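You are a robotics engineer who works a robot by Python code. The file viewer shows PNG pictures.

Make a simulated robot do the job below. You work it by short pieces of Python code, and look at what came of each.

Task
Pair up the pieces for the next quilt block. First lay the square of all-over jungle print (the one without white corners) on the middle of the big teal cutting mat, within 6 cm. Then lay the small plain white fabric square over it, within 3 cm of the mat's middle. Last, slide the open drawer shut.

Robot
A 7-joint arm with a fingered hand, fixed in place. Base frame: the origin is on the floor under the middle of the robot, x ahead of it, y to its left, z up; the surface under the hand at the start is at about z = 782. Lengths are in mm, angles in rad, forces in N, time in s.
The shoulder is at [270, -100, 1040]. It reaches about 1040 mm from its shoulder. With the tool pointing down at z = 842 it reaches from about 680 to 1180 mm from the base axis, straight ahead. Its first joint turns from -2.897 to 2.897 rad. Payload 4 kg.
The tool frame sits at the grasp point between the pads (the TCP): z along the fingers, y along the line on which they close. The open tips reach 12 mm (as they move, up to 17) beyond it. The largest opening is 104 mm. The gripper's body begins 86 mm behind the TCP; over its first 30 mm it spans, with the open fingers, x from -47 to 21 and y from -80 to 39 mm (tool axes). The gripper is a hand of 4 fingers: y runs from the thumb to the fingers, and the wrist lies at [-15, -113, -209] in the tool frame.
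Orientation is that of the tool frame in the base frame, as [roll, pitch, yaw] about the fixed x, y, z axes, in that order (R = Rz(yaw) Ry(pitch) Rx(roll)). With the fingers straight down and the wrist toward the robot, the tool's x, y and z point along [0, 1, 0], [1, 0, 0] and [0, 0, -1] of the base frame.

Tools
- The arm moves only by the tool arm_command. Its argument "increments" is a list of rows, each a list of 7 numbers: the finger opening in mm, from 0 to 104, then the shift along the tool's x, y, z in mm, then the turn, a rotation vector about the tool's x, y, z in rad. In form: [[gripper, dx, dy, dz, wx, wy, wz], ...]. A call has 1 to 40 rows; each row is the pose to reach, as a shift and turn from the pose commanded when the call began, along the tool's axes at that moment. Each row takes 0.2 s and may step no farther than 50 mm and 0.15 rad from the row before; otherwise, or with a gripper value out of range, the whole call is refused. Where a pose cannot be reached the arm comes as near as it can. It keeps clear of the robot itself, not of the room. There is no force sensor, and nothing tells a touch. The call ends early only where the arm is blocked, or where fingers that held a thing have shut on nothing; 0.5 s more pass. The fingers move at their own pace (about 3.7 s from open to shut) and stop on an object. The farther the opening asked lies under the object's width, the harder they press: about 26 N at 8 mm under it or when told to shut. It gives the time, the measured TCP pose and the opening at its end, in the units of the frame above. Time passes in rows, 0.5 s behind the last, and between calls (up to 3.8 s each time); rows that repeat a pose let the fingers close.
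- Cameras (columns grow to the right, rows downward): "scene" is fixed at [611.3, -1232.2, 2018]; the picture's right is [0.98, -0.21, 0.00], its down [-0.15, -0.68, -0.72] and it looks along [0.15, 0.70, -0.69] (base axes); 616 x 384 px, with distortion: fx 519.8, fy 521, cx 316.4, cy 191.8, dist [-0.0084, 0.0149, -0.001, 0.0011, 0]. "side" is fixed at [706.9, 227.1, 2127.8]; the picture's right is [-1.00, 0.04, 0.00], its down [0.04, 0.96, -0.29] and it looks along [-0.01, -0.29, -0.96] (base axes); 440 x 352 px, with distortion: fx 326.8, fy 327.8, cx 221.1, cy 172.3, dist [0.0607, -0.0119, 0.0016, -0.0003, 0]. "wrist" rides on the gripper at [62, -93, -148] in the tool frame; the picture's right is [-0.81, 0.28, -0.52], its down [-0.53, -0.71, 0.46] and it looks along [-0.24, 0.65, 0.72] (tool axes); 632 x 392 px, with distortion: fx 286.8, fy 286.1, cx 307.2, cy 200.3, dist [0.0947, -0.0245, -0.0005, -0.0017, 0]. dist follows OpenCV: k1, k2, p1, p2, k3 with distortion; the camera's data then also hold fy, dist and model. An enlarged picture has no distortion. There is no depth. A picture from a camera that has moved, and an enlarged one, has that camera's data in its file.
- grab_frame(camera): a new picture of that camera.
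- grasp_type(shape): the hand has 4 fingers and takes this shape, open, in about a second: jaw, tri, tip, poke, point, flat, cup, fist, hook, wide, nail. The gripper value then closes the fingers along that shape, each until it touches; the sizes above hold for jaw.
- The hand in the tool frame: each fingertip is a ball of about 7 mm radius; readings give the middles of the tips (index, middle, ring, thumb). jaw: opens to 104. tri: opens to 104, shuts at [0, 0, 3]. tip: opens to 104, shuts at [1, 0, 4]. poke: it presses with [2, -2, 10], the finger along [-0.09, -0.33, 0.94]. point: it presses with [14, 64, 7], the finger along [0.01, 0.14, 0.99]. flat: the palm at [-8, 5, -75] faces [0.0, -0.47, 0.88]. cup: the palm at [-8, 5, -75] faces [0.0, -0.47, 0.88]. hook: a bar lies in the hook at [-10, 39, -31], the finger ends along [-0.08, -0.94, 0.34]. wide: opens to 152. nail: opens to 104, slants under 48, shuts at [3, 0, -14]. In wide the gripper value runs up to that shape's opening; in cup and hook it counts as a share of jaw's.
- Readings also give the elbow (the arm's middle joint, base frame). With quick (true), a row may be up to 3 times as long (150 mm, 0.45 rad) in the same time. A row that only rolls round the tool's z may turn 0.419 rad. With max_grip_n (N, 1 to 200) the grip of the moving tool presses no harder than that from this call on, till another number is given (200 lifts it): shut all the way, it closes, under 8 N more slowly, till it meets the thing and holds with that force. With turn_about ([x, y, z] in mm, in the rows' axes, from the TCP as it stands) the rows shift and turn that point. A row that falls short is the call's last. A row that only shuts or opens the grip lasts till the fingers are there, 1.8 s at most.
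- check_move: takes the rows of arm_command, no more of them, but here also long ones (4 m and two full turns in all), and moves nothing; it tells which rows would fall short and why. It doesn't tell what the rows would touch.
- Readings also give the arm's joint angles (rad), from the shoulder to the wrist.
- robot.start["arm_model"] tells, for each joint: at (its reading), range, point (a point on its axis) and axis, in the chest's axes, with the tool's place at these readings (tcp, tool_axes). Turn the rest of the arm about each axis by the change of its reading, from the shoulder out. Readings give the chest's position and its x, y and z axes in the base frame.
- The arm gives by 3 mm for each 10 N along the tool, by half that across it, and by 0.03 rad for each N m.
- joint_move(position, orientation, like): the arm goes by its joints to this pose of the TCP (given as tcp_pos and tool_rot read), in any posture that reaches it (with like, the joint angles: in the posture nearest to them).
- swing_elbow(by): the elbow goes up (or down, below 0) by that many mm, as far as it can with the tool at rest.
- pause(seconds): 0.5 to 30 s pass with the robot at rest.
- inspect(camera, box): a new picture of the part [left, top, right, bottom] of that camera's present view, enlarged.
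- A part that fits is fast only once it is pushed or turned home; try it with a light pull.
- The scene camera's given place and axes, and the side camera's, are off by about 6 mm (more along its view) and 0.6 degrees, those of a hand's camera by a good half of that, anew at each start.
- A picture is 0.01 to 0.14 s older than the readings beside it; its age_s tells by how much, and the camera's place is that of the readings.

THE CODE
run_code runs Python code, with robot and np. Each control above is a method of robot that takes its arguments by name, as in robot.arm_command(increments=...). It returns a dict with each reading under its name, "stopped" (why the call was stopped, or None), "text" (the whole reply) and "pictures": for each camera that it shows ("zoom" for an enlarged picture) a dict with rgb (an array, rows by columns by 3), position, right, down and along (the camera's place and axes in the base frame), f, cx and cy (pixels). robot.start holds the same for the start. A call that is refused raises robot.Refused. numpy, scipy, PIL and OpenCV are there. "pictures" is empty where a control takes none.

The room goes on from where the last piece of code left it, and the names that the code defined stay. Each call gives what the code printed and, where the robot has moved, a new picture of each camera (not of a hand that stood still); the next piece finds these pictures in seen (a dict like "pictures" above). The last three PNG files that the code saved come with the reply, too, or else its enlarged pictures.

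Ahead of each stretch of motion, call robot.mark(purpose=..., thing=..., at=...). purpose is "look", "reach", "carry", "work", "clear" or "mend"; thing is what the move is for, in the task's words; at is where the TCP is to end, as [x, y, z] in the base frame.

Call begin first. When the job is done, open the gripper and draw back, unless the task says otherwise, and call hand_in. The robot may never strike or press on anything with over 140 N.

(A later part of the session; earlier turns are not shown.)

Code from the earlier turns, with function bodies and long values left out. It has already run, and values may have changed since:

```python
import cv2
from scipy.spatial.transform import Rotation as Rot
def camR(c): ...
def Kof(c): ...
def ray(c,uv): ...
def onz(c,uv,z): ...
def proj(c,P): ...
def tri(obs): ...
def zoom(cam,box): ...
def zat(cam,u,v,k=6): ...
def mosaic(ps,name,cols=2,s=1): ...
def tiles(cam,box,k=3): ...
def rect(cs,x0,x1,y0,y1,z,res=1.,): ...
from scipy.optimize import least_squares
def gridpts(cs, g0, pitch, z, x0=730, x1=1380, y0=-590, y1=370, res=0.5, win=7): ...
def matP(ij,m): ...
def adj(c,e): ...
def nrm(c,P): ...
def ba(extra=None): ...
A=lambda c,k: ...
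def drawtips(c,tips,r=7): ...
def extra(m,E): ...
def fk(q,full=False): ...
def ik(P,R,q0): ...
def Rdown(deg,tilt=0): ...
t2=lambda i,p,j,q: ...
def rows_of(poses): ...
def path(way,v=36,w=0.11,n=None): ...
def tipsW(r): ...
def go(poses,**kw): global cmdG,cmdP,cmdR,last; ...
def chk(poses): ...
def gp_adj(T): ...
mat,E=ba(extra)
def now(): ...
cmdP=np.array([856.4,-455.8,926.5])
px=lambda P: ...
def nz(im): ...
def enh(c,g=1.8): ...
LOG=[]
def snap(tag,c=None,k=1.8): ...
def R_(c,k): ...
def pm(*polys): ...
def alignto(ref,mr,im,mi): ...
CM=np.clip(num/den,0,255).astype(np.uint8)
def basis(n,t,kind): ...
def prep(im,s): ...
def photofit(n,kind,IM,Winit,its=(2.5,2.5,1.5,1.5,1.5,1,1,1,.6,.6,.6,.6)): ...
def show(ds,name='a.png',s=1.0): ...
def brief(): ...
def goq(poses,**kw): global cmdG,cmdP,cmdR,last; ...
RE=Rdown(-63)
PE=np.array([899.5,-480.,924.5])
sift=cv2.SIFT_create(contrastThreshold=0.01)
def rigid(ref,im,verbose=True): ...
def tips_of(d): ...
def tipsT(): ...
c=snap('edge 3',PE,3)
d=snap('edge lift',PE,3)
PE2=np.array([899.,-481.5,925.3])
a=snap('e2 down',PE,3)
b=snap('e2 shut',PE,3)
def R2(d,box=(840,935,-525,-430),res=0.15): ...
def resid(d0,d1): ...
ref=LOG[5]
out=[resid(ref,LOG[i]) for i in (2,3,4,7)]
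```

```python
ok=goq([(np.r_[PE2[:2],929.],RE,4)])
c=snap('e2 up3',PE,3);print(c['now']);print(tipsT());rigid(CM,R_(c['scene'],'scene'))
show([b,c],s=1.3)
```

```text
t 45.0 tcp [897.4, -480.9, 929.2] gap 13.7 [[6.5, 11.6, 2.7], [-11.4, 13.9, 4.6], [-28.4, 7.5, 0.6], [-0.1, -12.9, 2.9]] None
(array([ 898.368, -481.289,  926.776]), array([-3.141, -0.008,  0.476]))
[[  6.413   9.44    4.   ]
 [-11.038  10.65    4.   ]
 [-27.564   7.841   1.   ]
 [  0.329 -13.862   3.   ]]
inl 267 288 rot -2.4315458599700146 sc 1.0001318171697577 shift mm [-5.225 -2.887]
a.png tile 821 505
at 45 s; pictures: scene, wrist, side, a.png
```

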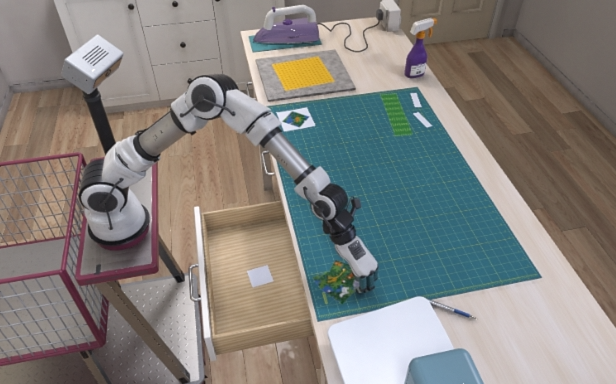

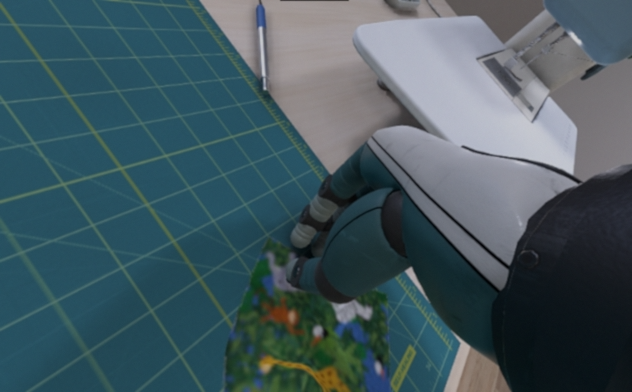

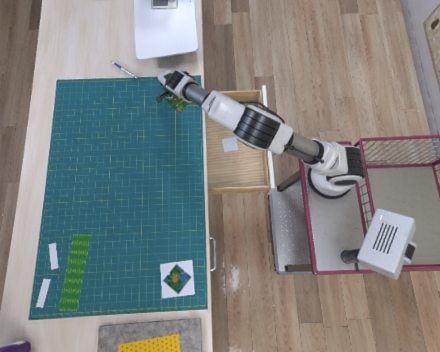

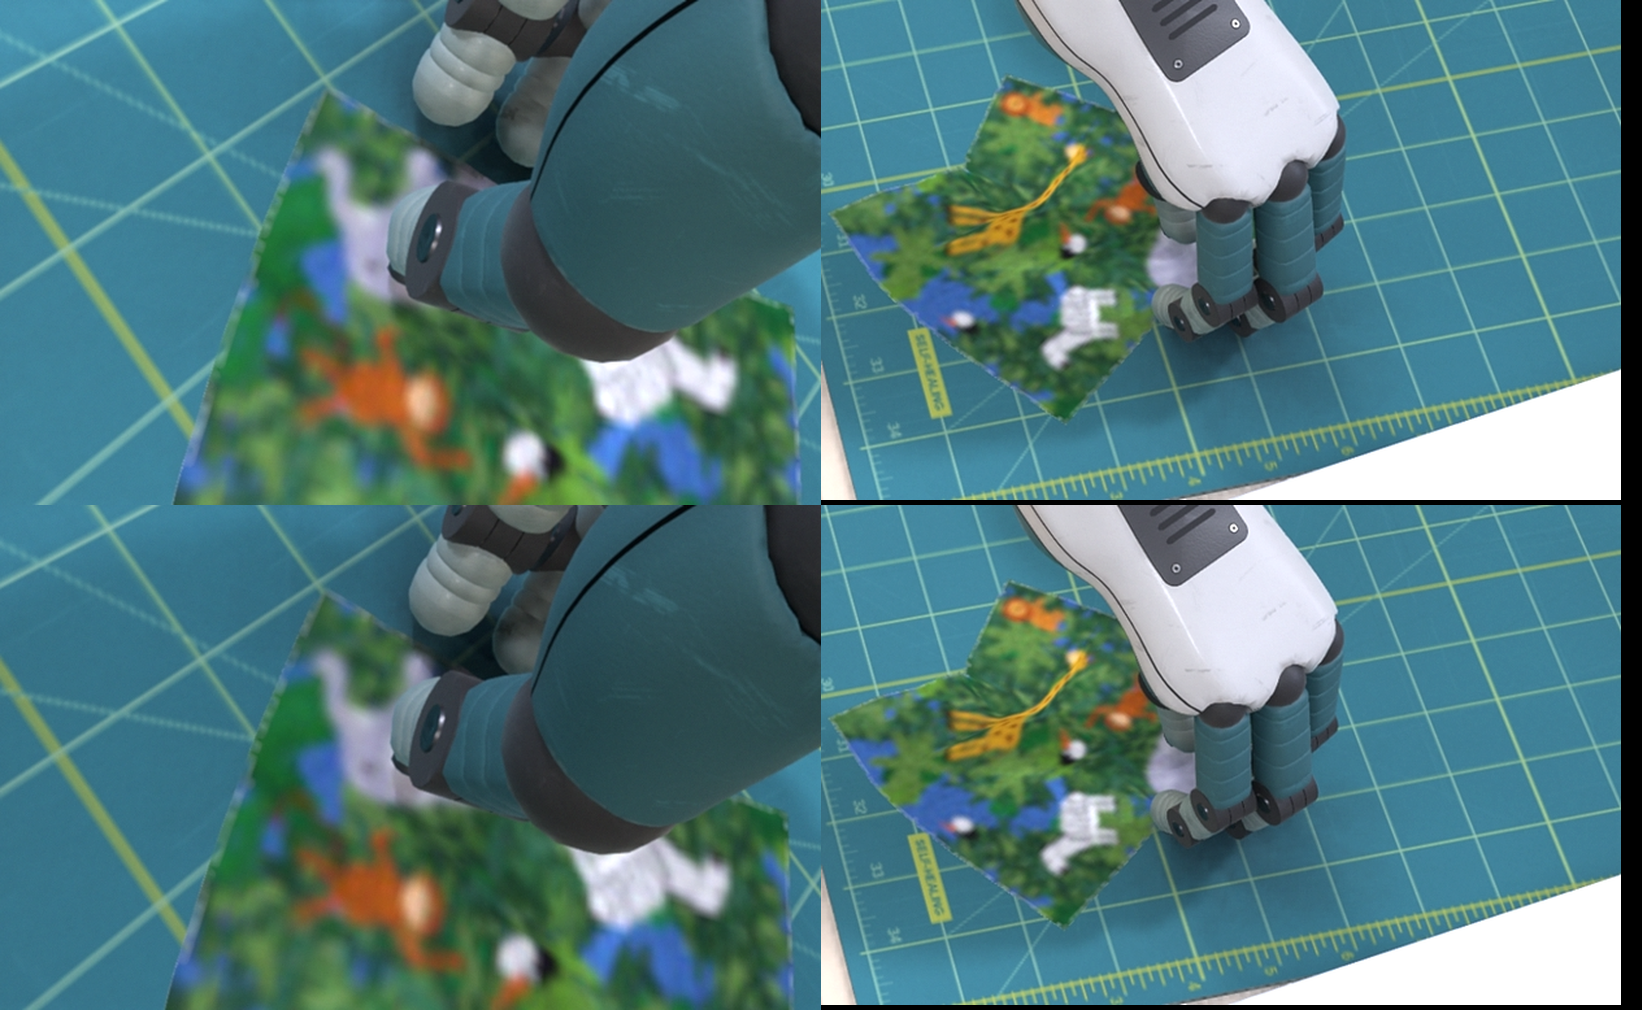

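```python
def vis():
    T=tiles('wrist',(0,0,420,392),3);c,ij,n=gp_adj(T);ca=A(c,'w');Pm=matP(ij,mat)
    s=least_squares(lambda e:((nrm(adj(ca,e),Pm)-n)/0.001).ravel(),np.zeros(6),loss='soft_l1',x_scale=[1,1,1,.001,.001,.001])
    cb=adj(ca,s.x);P,e=now();R=Rot.from_euler('xyz',e).as_matrix();D=camR(cb)@camR(ca).T
    Pv=cb['position']+D@(P-ca['position']);print('vis tcp',Pv,Rot.from_matrix(D@R).as_euler('xyz'),'read',P,len(ij));return Pv,D@R
vis()
ok=goq([(np.r_[PE2[:2],z],RE,4) for z in (932,935)])
d=snap('e2 up9',PE,3);vis();print(tipsT());rigid(CM,R_(d['scene'],'scene'))
show([c,d],s=1.3)
```

```text
vis tcp [ 897.416 -480.947  927.275] [ 3.141 -0.007  0.477] read [ 898.368 -481.289  926.776] 48
t 46.0 tcp [898.7, -480.8, 935.2] gap 4.7 [[6.0, 8.9, 4.3], [-11.1, 10.2, 3.5], [-28.3, 8.5, 1.2], [0.1, -10.6, 3.1]] None
vis tcp [ 897.833 -481.485  933.26 ] [ 3.141 -0.008  0.477] read [ 898.172 -481.545  934.272] 46
[[  6.43    7.204   4.   ]
 [-11.021   8.414   4.   ]
 [-27.564   7.841   1.   ]
 [  0.312 -11.626   3.   ]]
inl 268 292 rot -2.4305132286863063 sc 1.0003701242175536 shift mm [-5.223 -2.893]
a.png tile 821 505
at 46 s; pictures: scene, wrist, side, a.png
```

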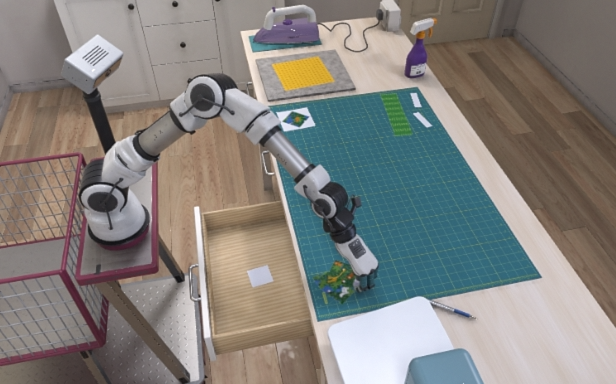

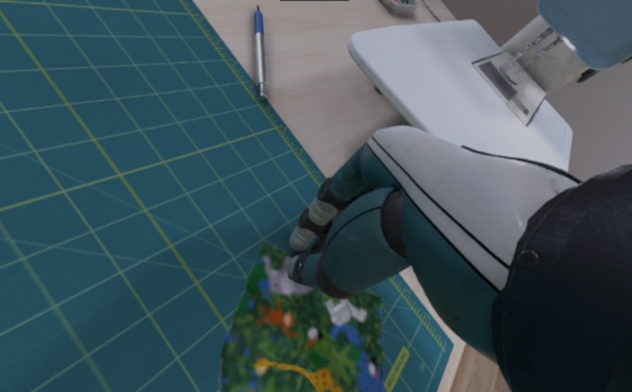

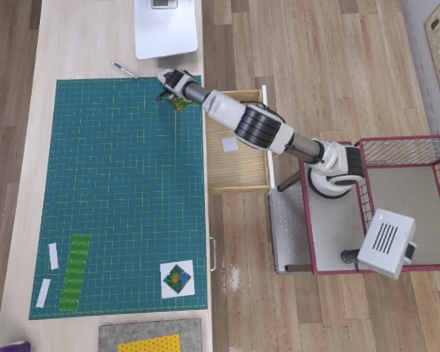

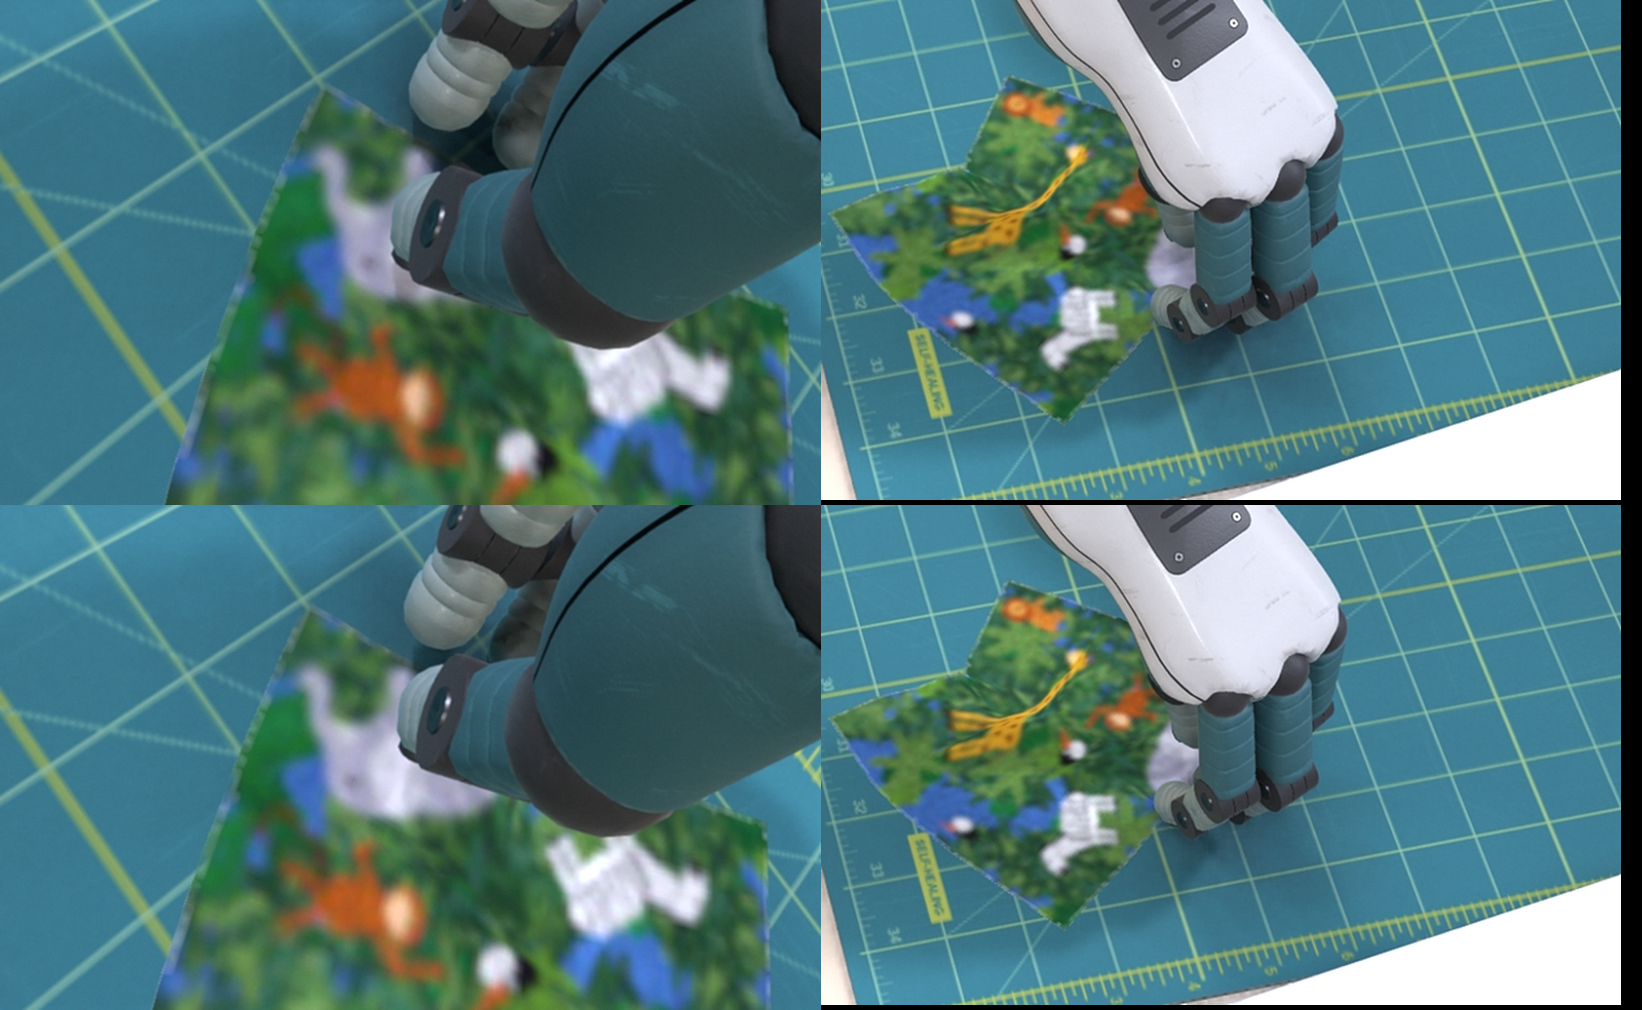

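```python
RS_=Rdown(-56.4);PS=np.array([848.6,-457.6,923.])
robot.mark(purpose='mend',thing='square of all-over jungle print',at=[848.6,-457.6,926])
goq(path([(np.array([880,-472,939.]),Rdown(-60),30),(PS+[3,-1.5,12],RS_,30),(PS,RS_,30)],n=7),max_grip_n=200)
a=snap('spread down',PS,2);vis();print(tipsT())
goq([(PS,RS_,g) for g in (36,42,48,54,60,64)])
b=snap('spread 64',PS,2);vis();print(tipsT())
show([a,b],s=1.3)
```

```text
t 47.6 tcp [848.6, -456.0, 928.3] gap 30.2 [[5.8, 21.9, 4.6], [-10.3, 22.3, 4.2], [-28.2, 21.7, 1.4], [1.0, -21.7, 3.2]] None
vis tcp [ 847.272 -457.224  926.056] [ 3.134 -0.003  0.586] read [ 847.164 -456.759  926.554] 52
[[  6.244  20.237   4.   ]
 [-10.95   20.818   4.   ]
 [-27.592  20.567   1.   ]
 [  0.352 -23.298   3.   ]]
t 51.1 tcp [848.4, -457.9, 926.9] gap 69.8 [[6.3, 36.4, 3.7], [-11.2, 41.7, 3.1], [-27.5, 36.0, 1.1], [-0.3, -47.1, 3.3]] None
vis tcp [ 847.935 -458.127  925.809] [ 3.13  -0.006  0.586] read [ 849.315 -457.333  925.49 ] 54
[[  5.965  18.85    4.   ]
 [-10.671  22.205   4.   ]
 [-27.877  15.575   0.   ]
 [  0.626 -25.517   2.   ]]
a.png tile 821 505
at 52 s; pictures: scene, wrist, side, a.png
```

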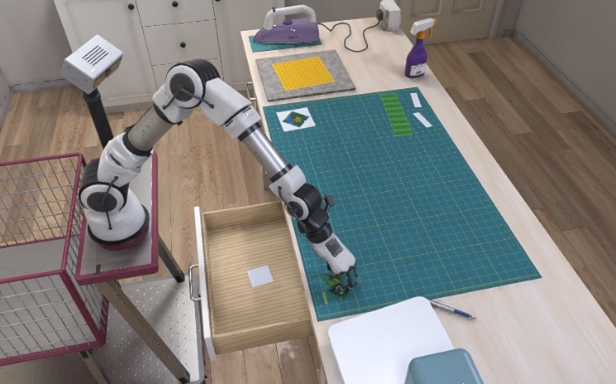

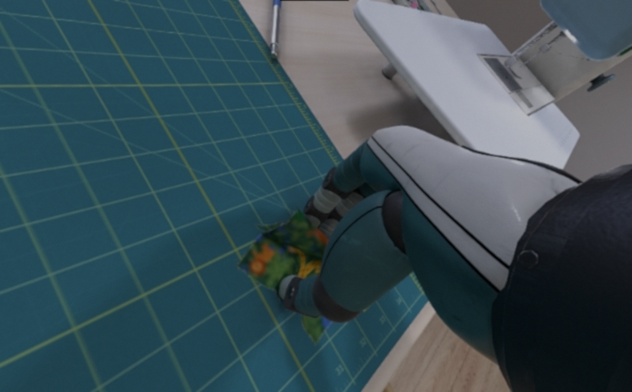

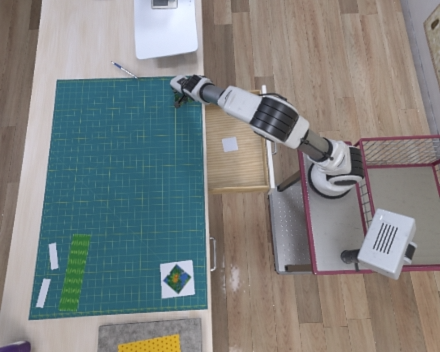

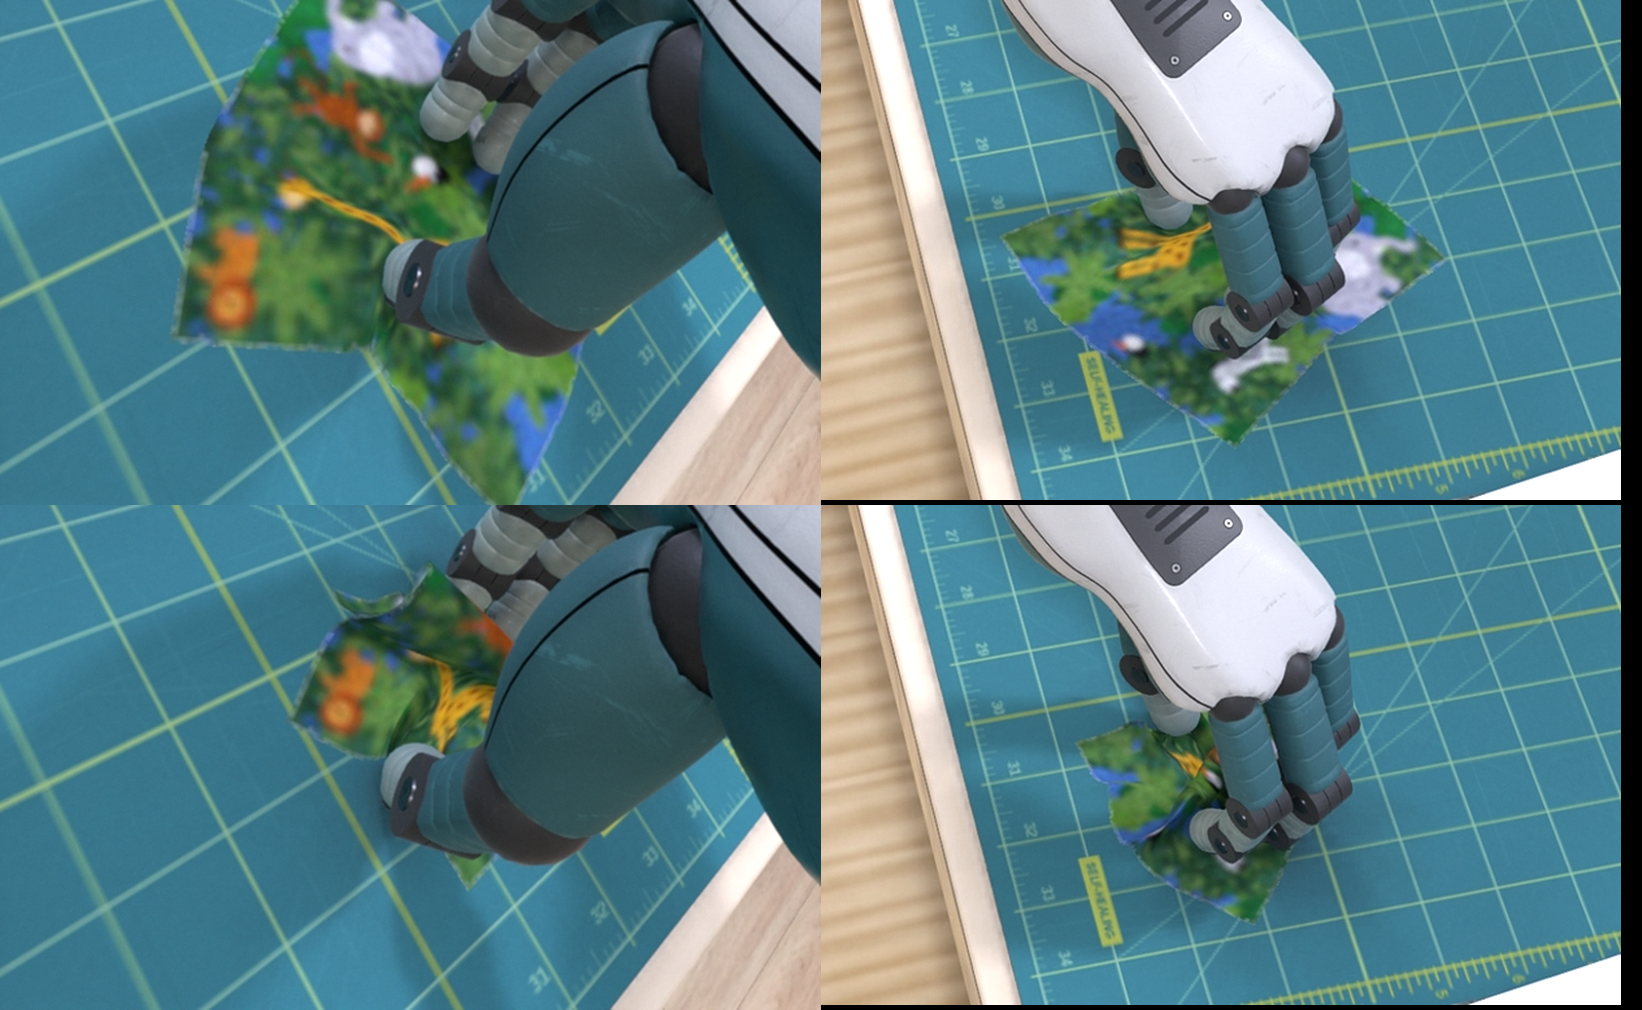

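```python
zz=[enh(zat('wrist',290,265,3),1.8),enh(zat('scene',340,283),1.4),enh(zat('side',180,98),1.5)]
mosaic(zz,'a.png',2,1.5)
print(tipsT())
```

```text
a.png tile 948 583
[[  5.965  18.85    4.   ]
 [-10.671  22.205   4.   ]
 [-27.877  15.575   0.   ]
 [  0.626 -25.517   2.   ]]
at 52 s; pictures: scene, wrist, side, a.png
```

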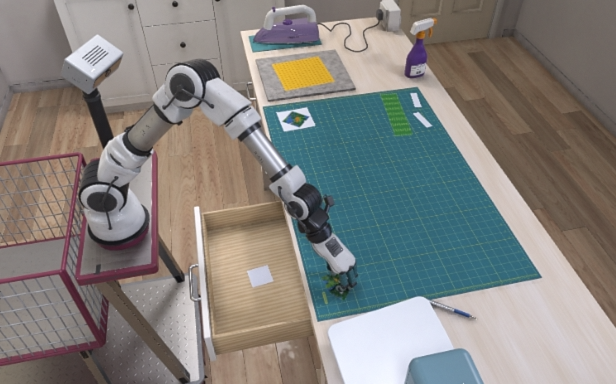

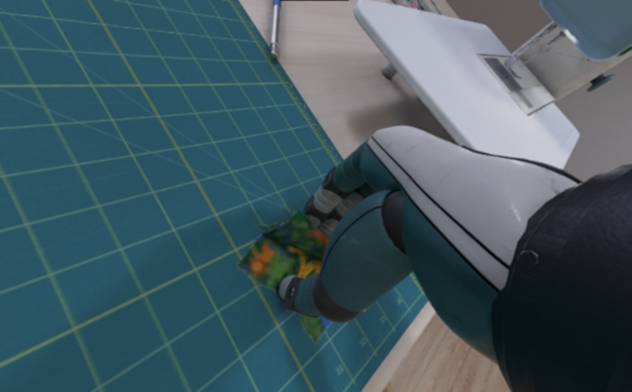

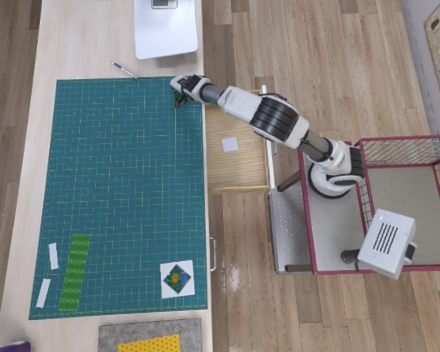

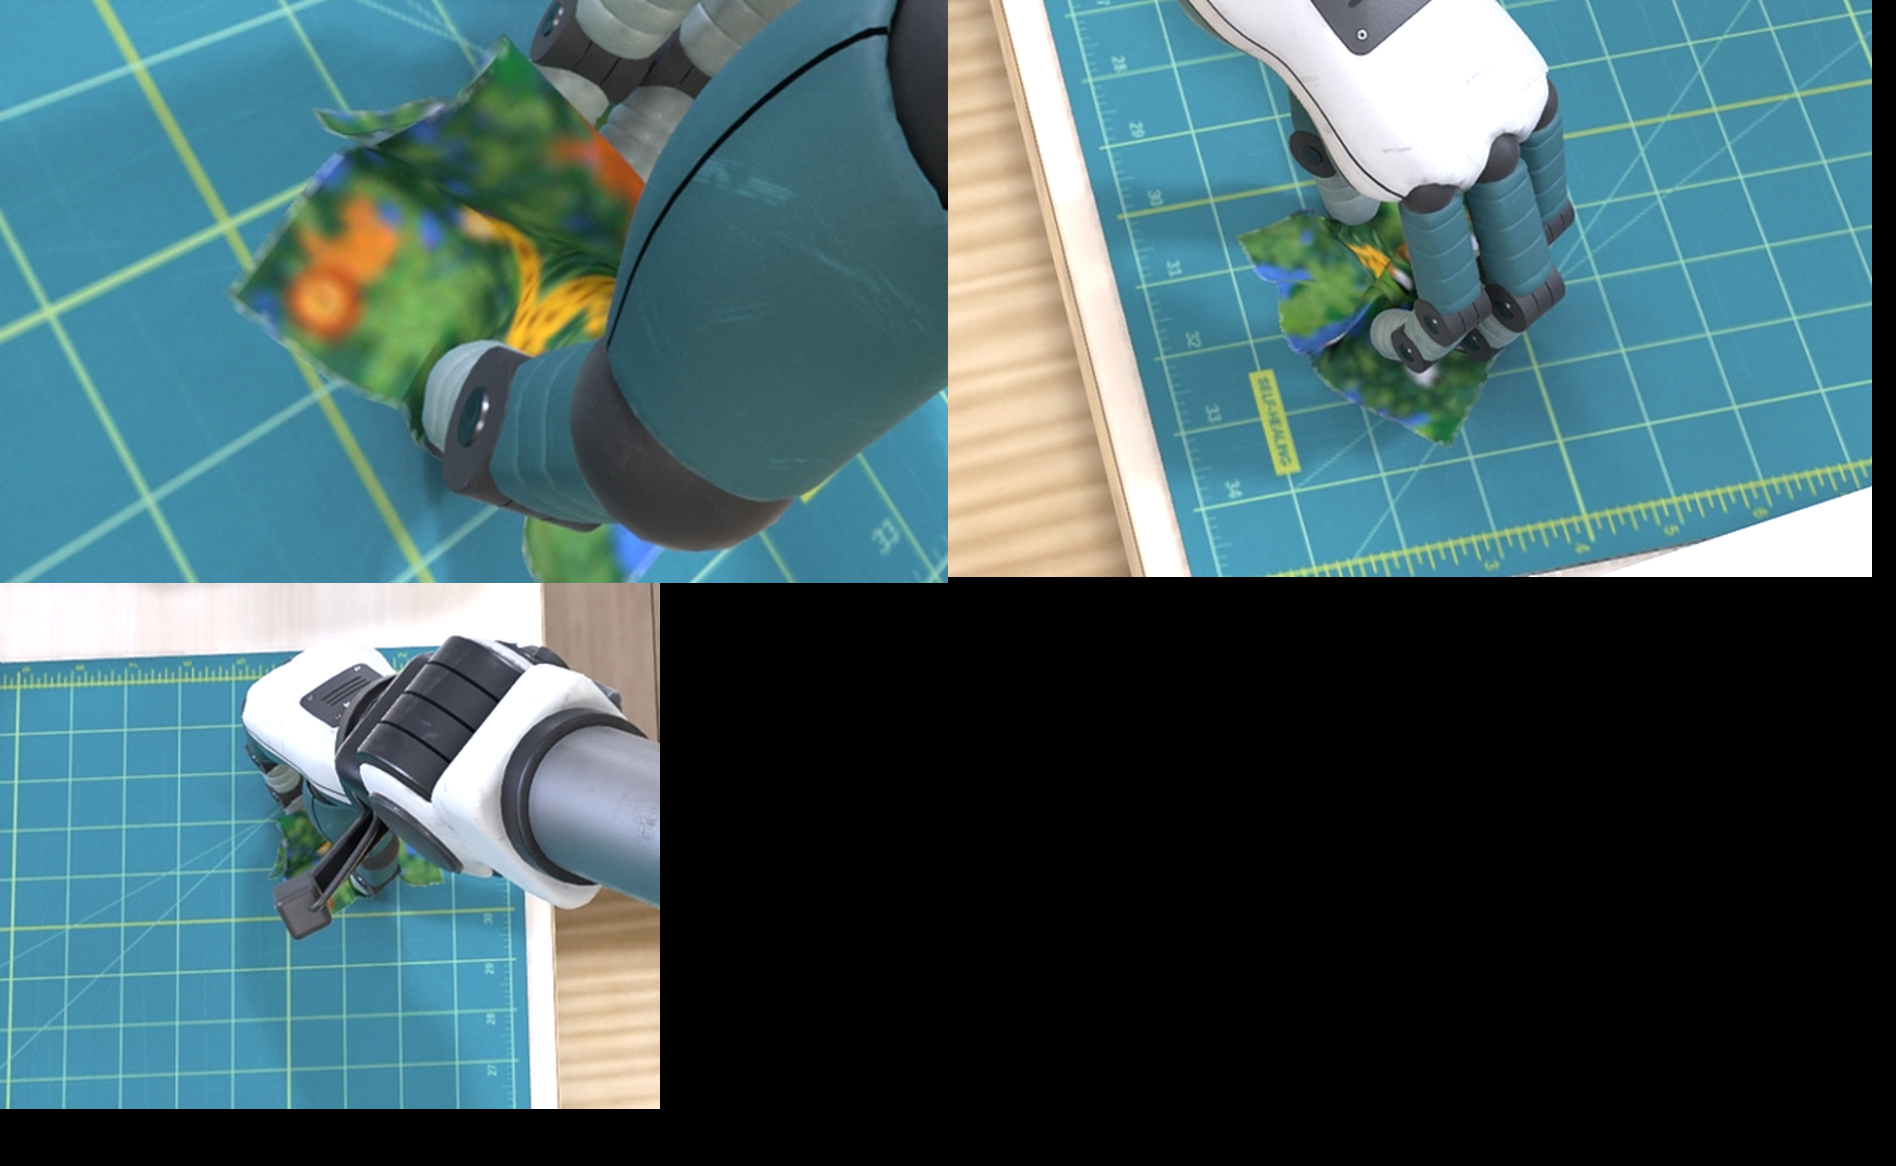

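```python
robot.mark(purpose='reach',thing='square of all-over jungle print',at=[848.6,-457.6,929])
Pg=PS+[0,0,6.5]
goq([(Pg,RS_,0)]*2,max_grip_n=12)
a=snap('fold shut',PS,2);print(a['now']);print(tipsT())
show([a],s=1.3)
```

```text
t 52.9 tcp [848.0, -457.7, 930.7] gap 13.4 [[5.5, 13.1, 3.9], [-11.3, 13.9, 4.1], [-28.7, 10.2, 0.8], [0.8, -13.7, 1.6]] None
(array([ 848.291, -456.66 ,  928.653]), array([ 3.14 , -0.002,  0.586]))
[[  5.104   0.269   4.5  ]
 [-10.705   0.572   5.5  ]
 [-27.626  -1.066   1.5  ]
 [ -2.124 -10.536   4.5  ]]
a.png tile 821 505
at 55 s; pictures: scene, wrist, side, a.png
```

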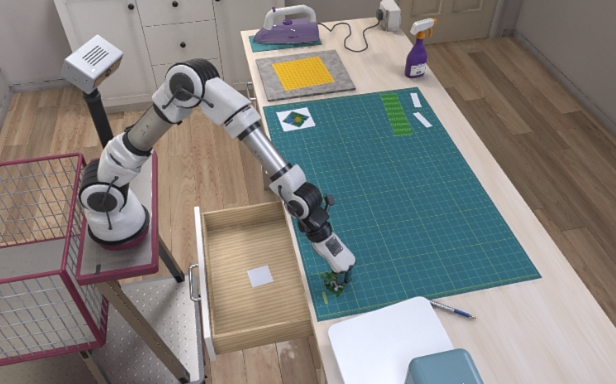

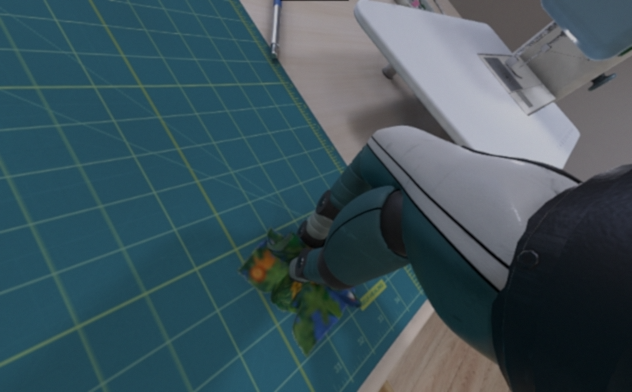

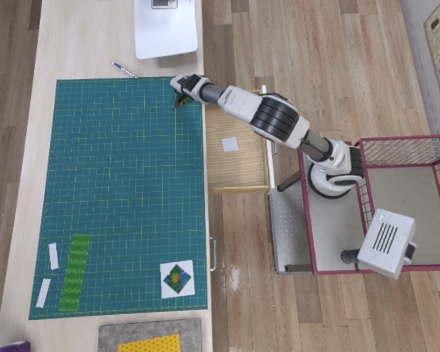

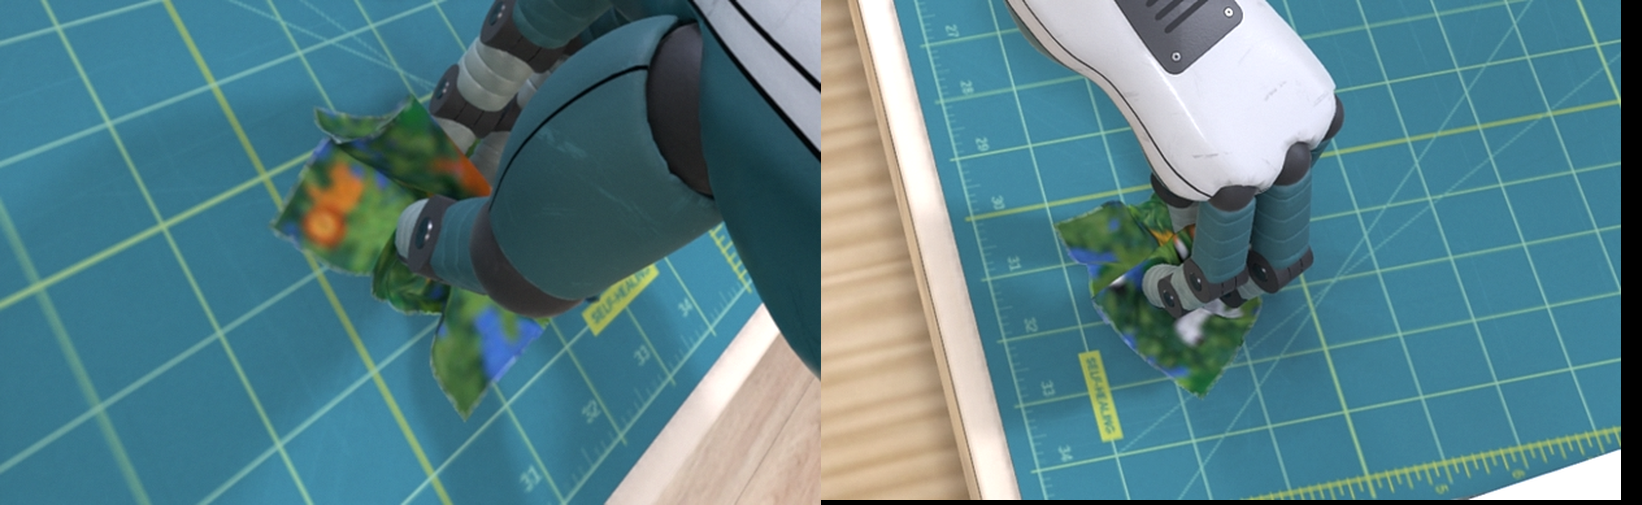

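```python
robot.mark(purpose='carry',thing='square of all-over jungle print',at=[1063,-105,930])
goq([(Pg+d,RS_,0) for d in ([0,0,6],[1,2,16],[4,6,29],[8,13,42],[12,20,52])])
a=snap('fold lifted',cmdP-[0,0,25],2);print(a['now']);print(tipsT())
show([a],s=1.3)
```

```text
t 56.3 tcp [860.3, -435.9, 982.6] gap 0.2 [[4.7, 2.7, 4.4], [-11.1, 1.6, 5.2], [-28.9, 0.0, 0.7], [-0.8, -9.7, 4.2]] None
(array([ 859.066, -436.199,  980.358]), array([ 3.142, -0.002,  0.586]))
[[  5.104   0.269   3.5  ]
 [-10.705   0.572   5.5  ]
 [-27.626  -1.066   1.5  ]
 [ -2.124 -10.536   4.5  ]]
a.png tile 821 505
at 57 s; pictures: scene, wrist, side, a.png
```

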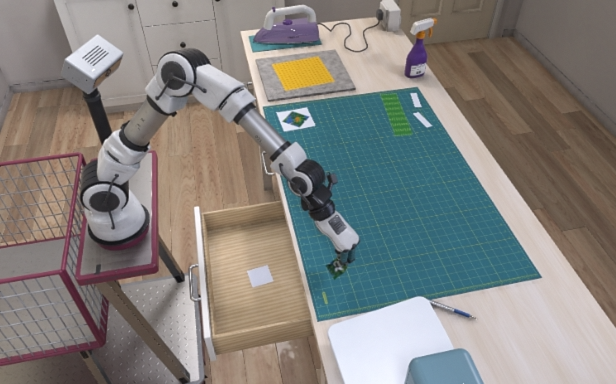

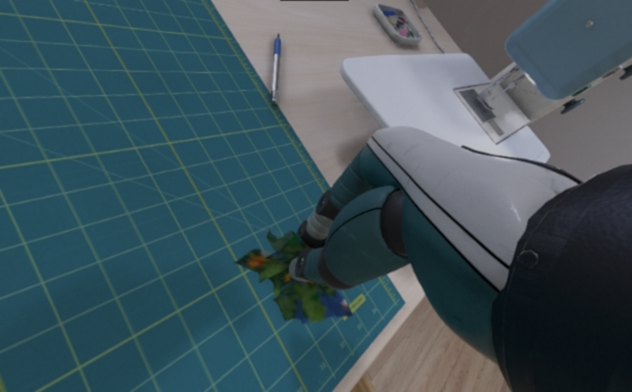

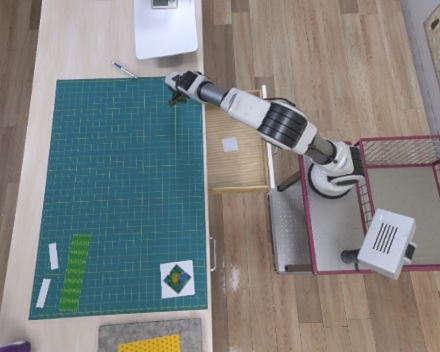

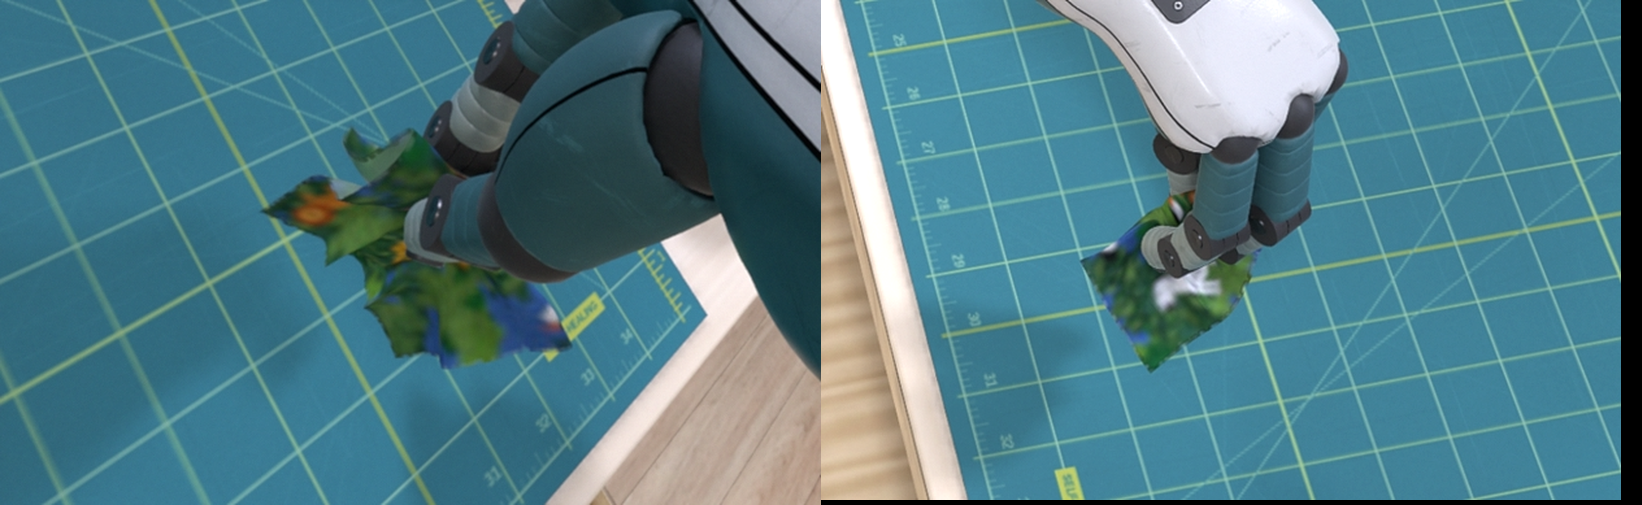

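```python
Mc=np.array([1063.,-104.,915.])
RM=Rdown(-5)
goq(path([(np.array([1045,-135,980.]),Rdown(-9),0),(np.array([1066,-104,966.]),RM,0)],v=40))
a=snap('over middle',cmdP-[0,0,15],3);vis();print(tipsT())
mosaic([enh(a['w'],2),enh(a['scene'],1.3),enh(a['side'],1.5)],'a.png',2,1.5)
```

```text
t 59.9 tcp [1064.3, -102.6, 966.0] gap 0.2 [[4.7, 1.6, 4.7], [-11.1, 1.6, 5.2], [-28.9, 0.0, 0.7], [-0.8, -9.7, 4.2]] None
vis tcp [1064.846 -102.045  965.414] [ 3.14  -0.002  1.484] read [1065.908 -101.86   965.717] 120
[[  6.973  -0.61    3.   ]
 [ -8.966   0.784   4.   ]
 [-26.25   -1.719  -0.   ]
 [  0.037 -11.045   3.   ]]
a.png tile 948 583
at 66 s; pictures: scene, wrist, side, a.png
```

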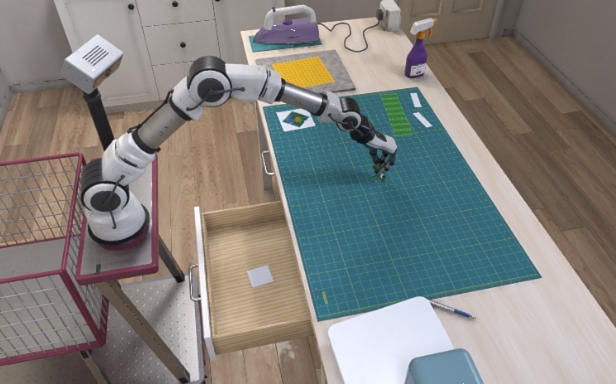

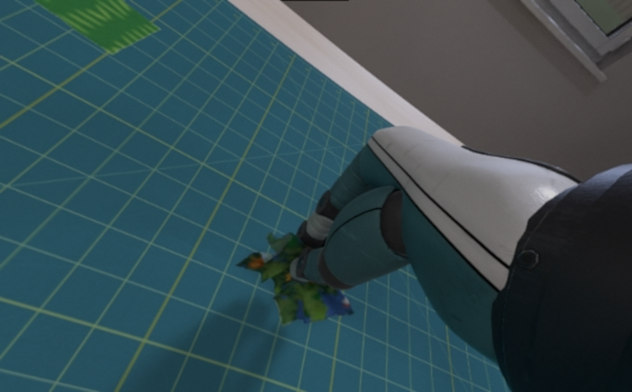

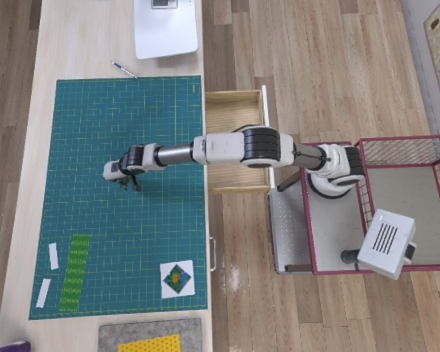

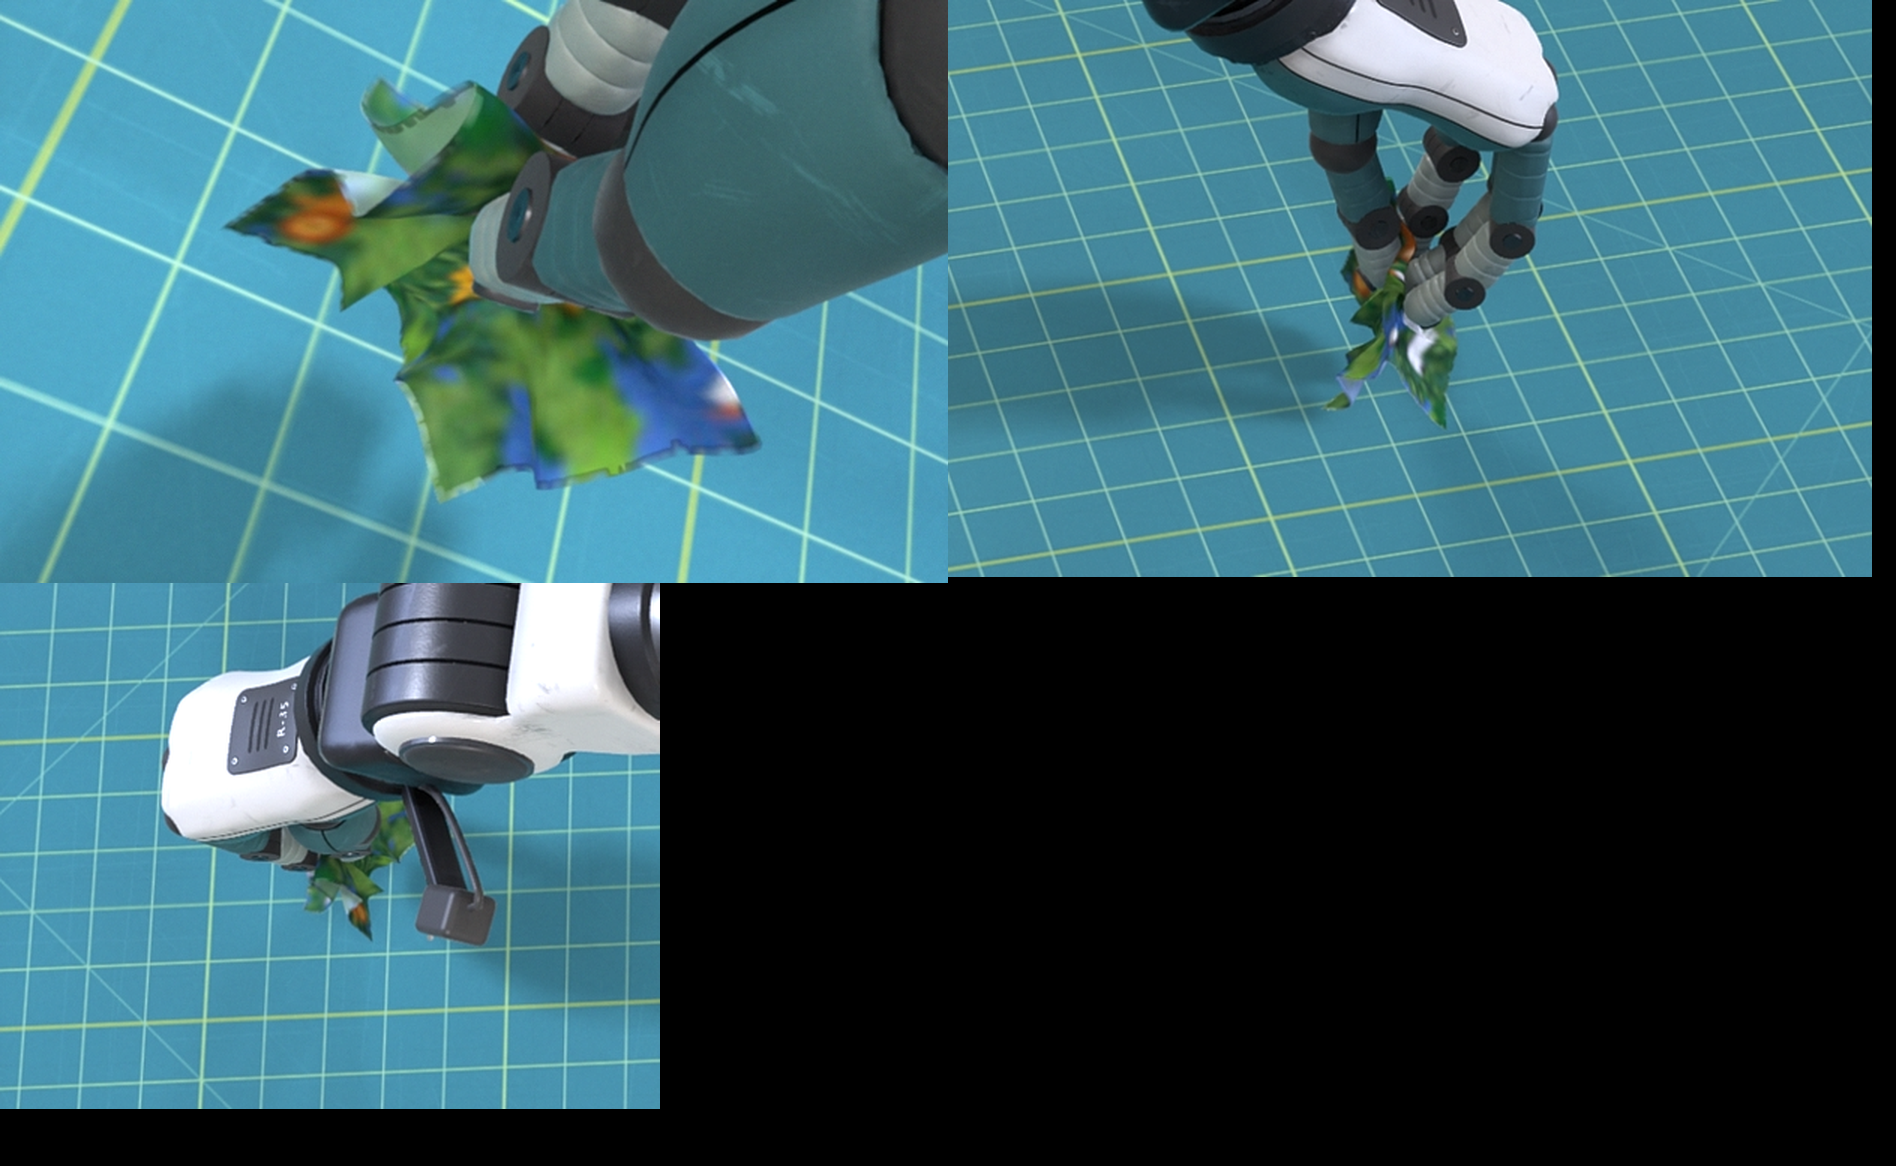

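```python
PM=np.array([1067,-101,925.])
P0=cmdP.copy()
goq([(P0+(PM-P0)*f,RM,0) for f in (.15,.35,.55,.73,.87,.96,1)])
a=snap('set down',cmdP-[0,0,10],3);vis();print(tipsT())
mosaic([enh(a['w'],2),enh(a['scene'],1.3),enh(a['side'],1.5)],'a.png',2,1.5)
```

```text
t 72.0 tcp [1065.6, -99.8, 928.2] gap 0.2 [[4.7, 1.6, 4.7], [-11.4, 2.9, 5.7], [-28.9, 0.0, 0.7], [-0.8, -9.7, 4.2]] None
vis tcp [1065.945  -99.347  927.117] [ 3.14  -0.001  1.483] read [1067.252 -100.613  926.473] 96
[[  6.973  -0.61    3.   ]
 [ -8.879   1.781   4.   ]
 [-26.25   -1.719   0.   ]
 [  0.037 -11.045   3.   ]]
a.png tile 948 583
at 76 s; pictures: scene, wrist, side, a.png
```

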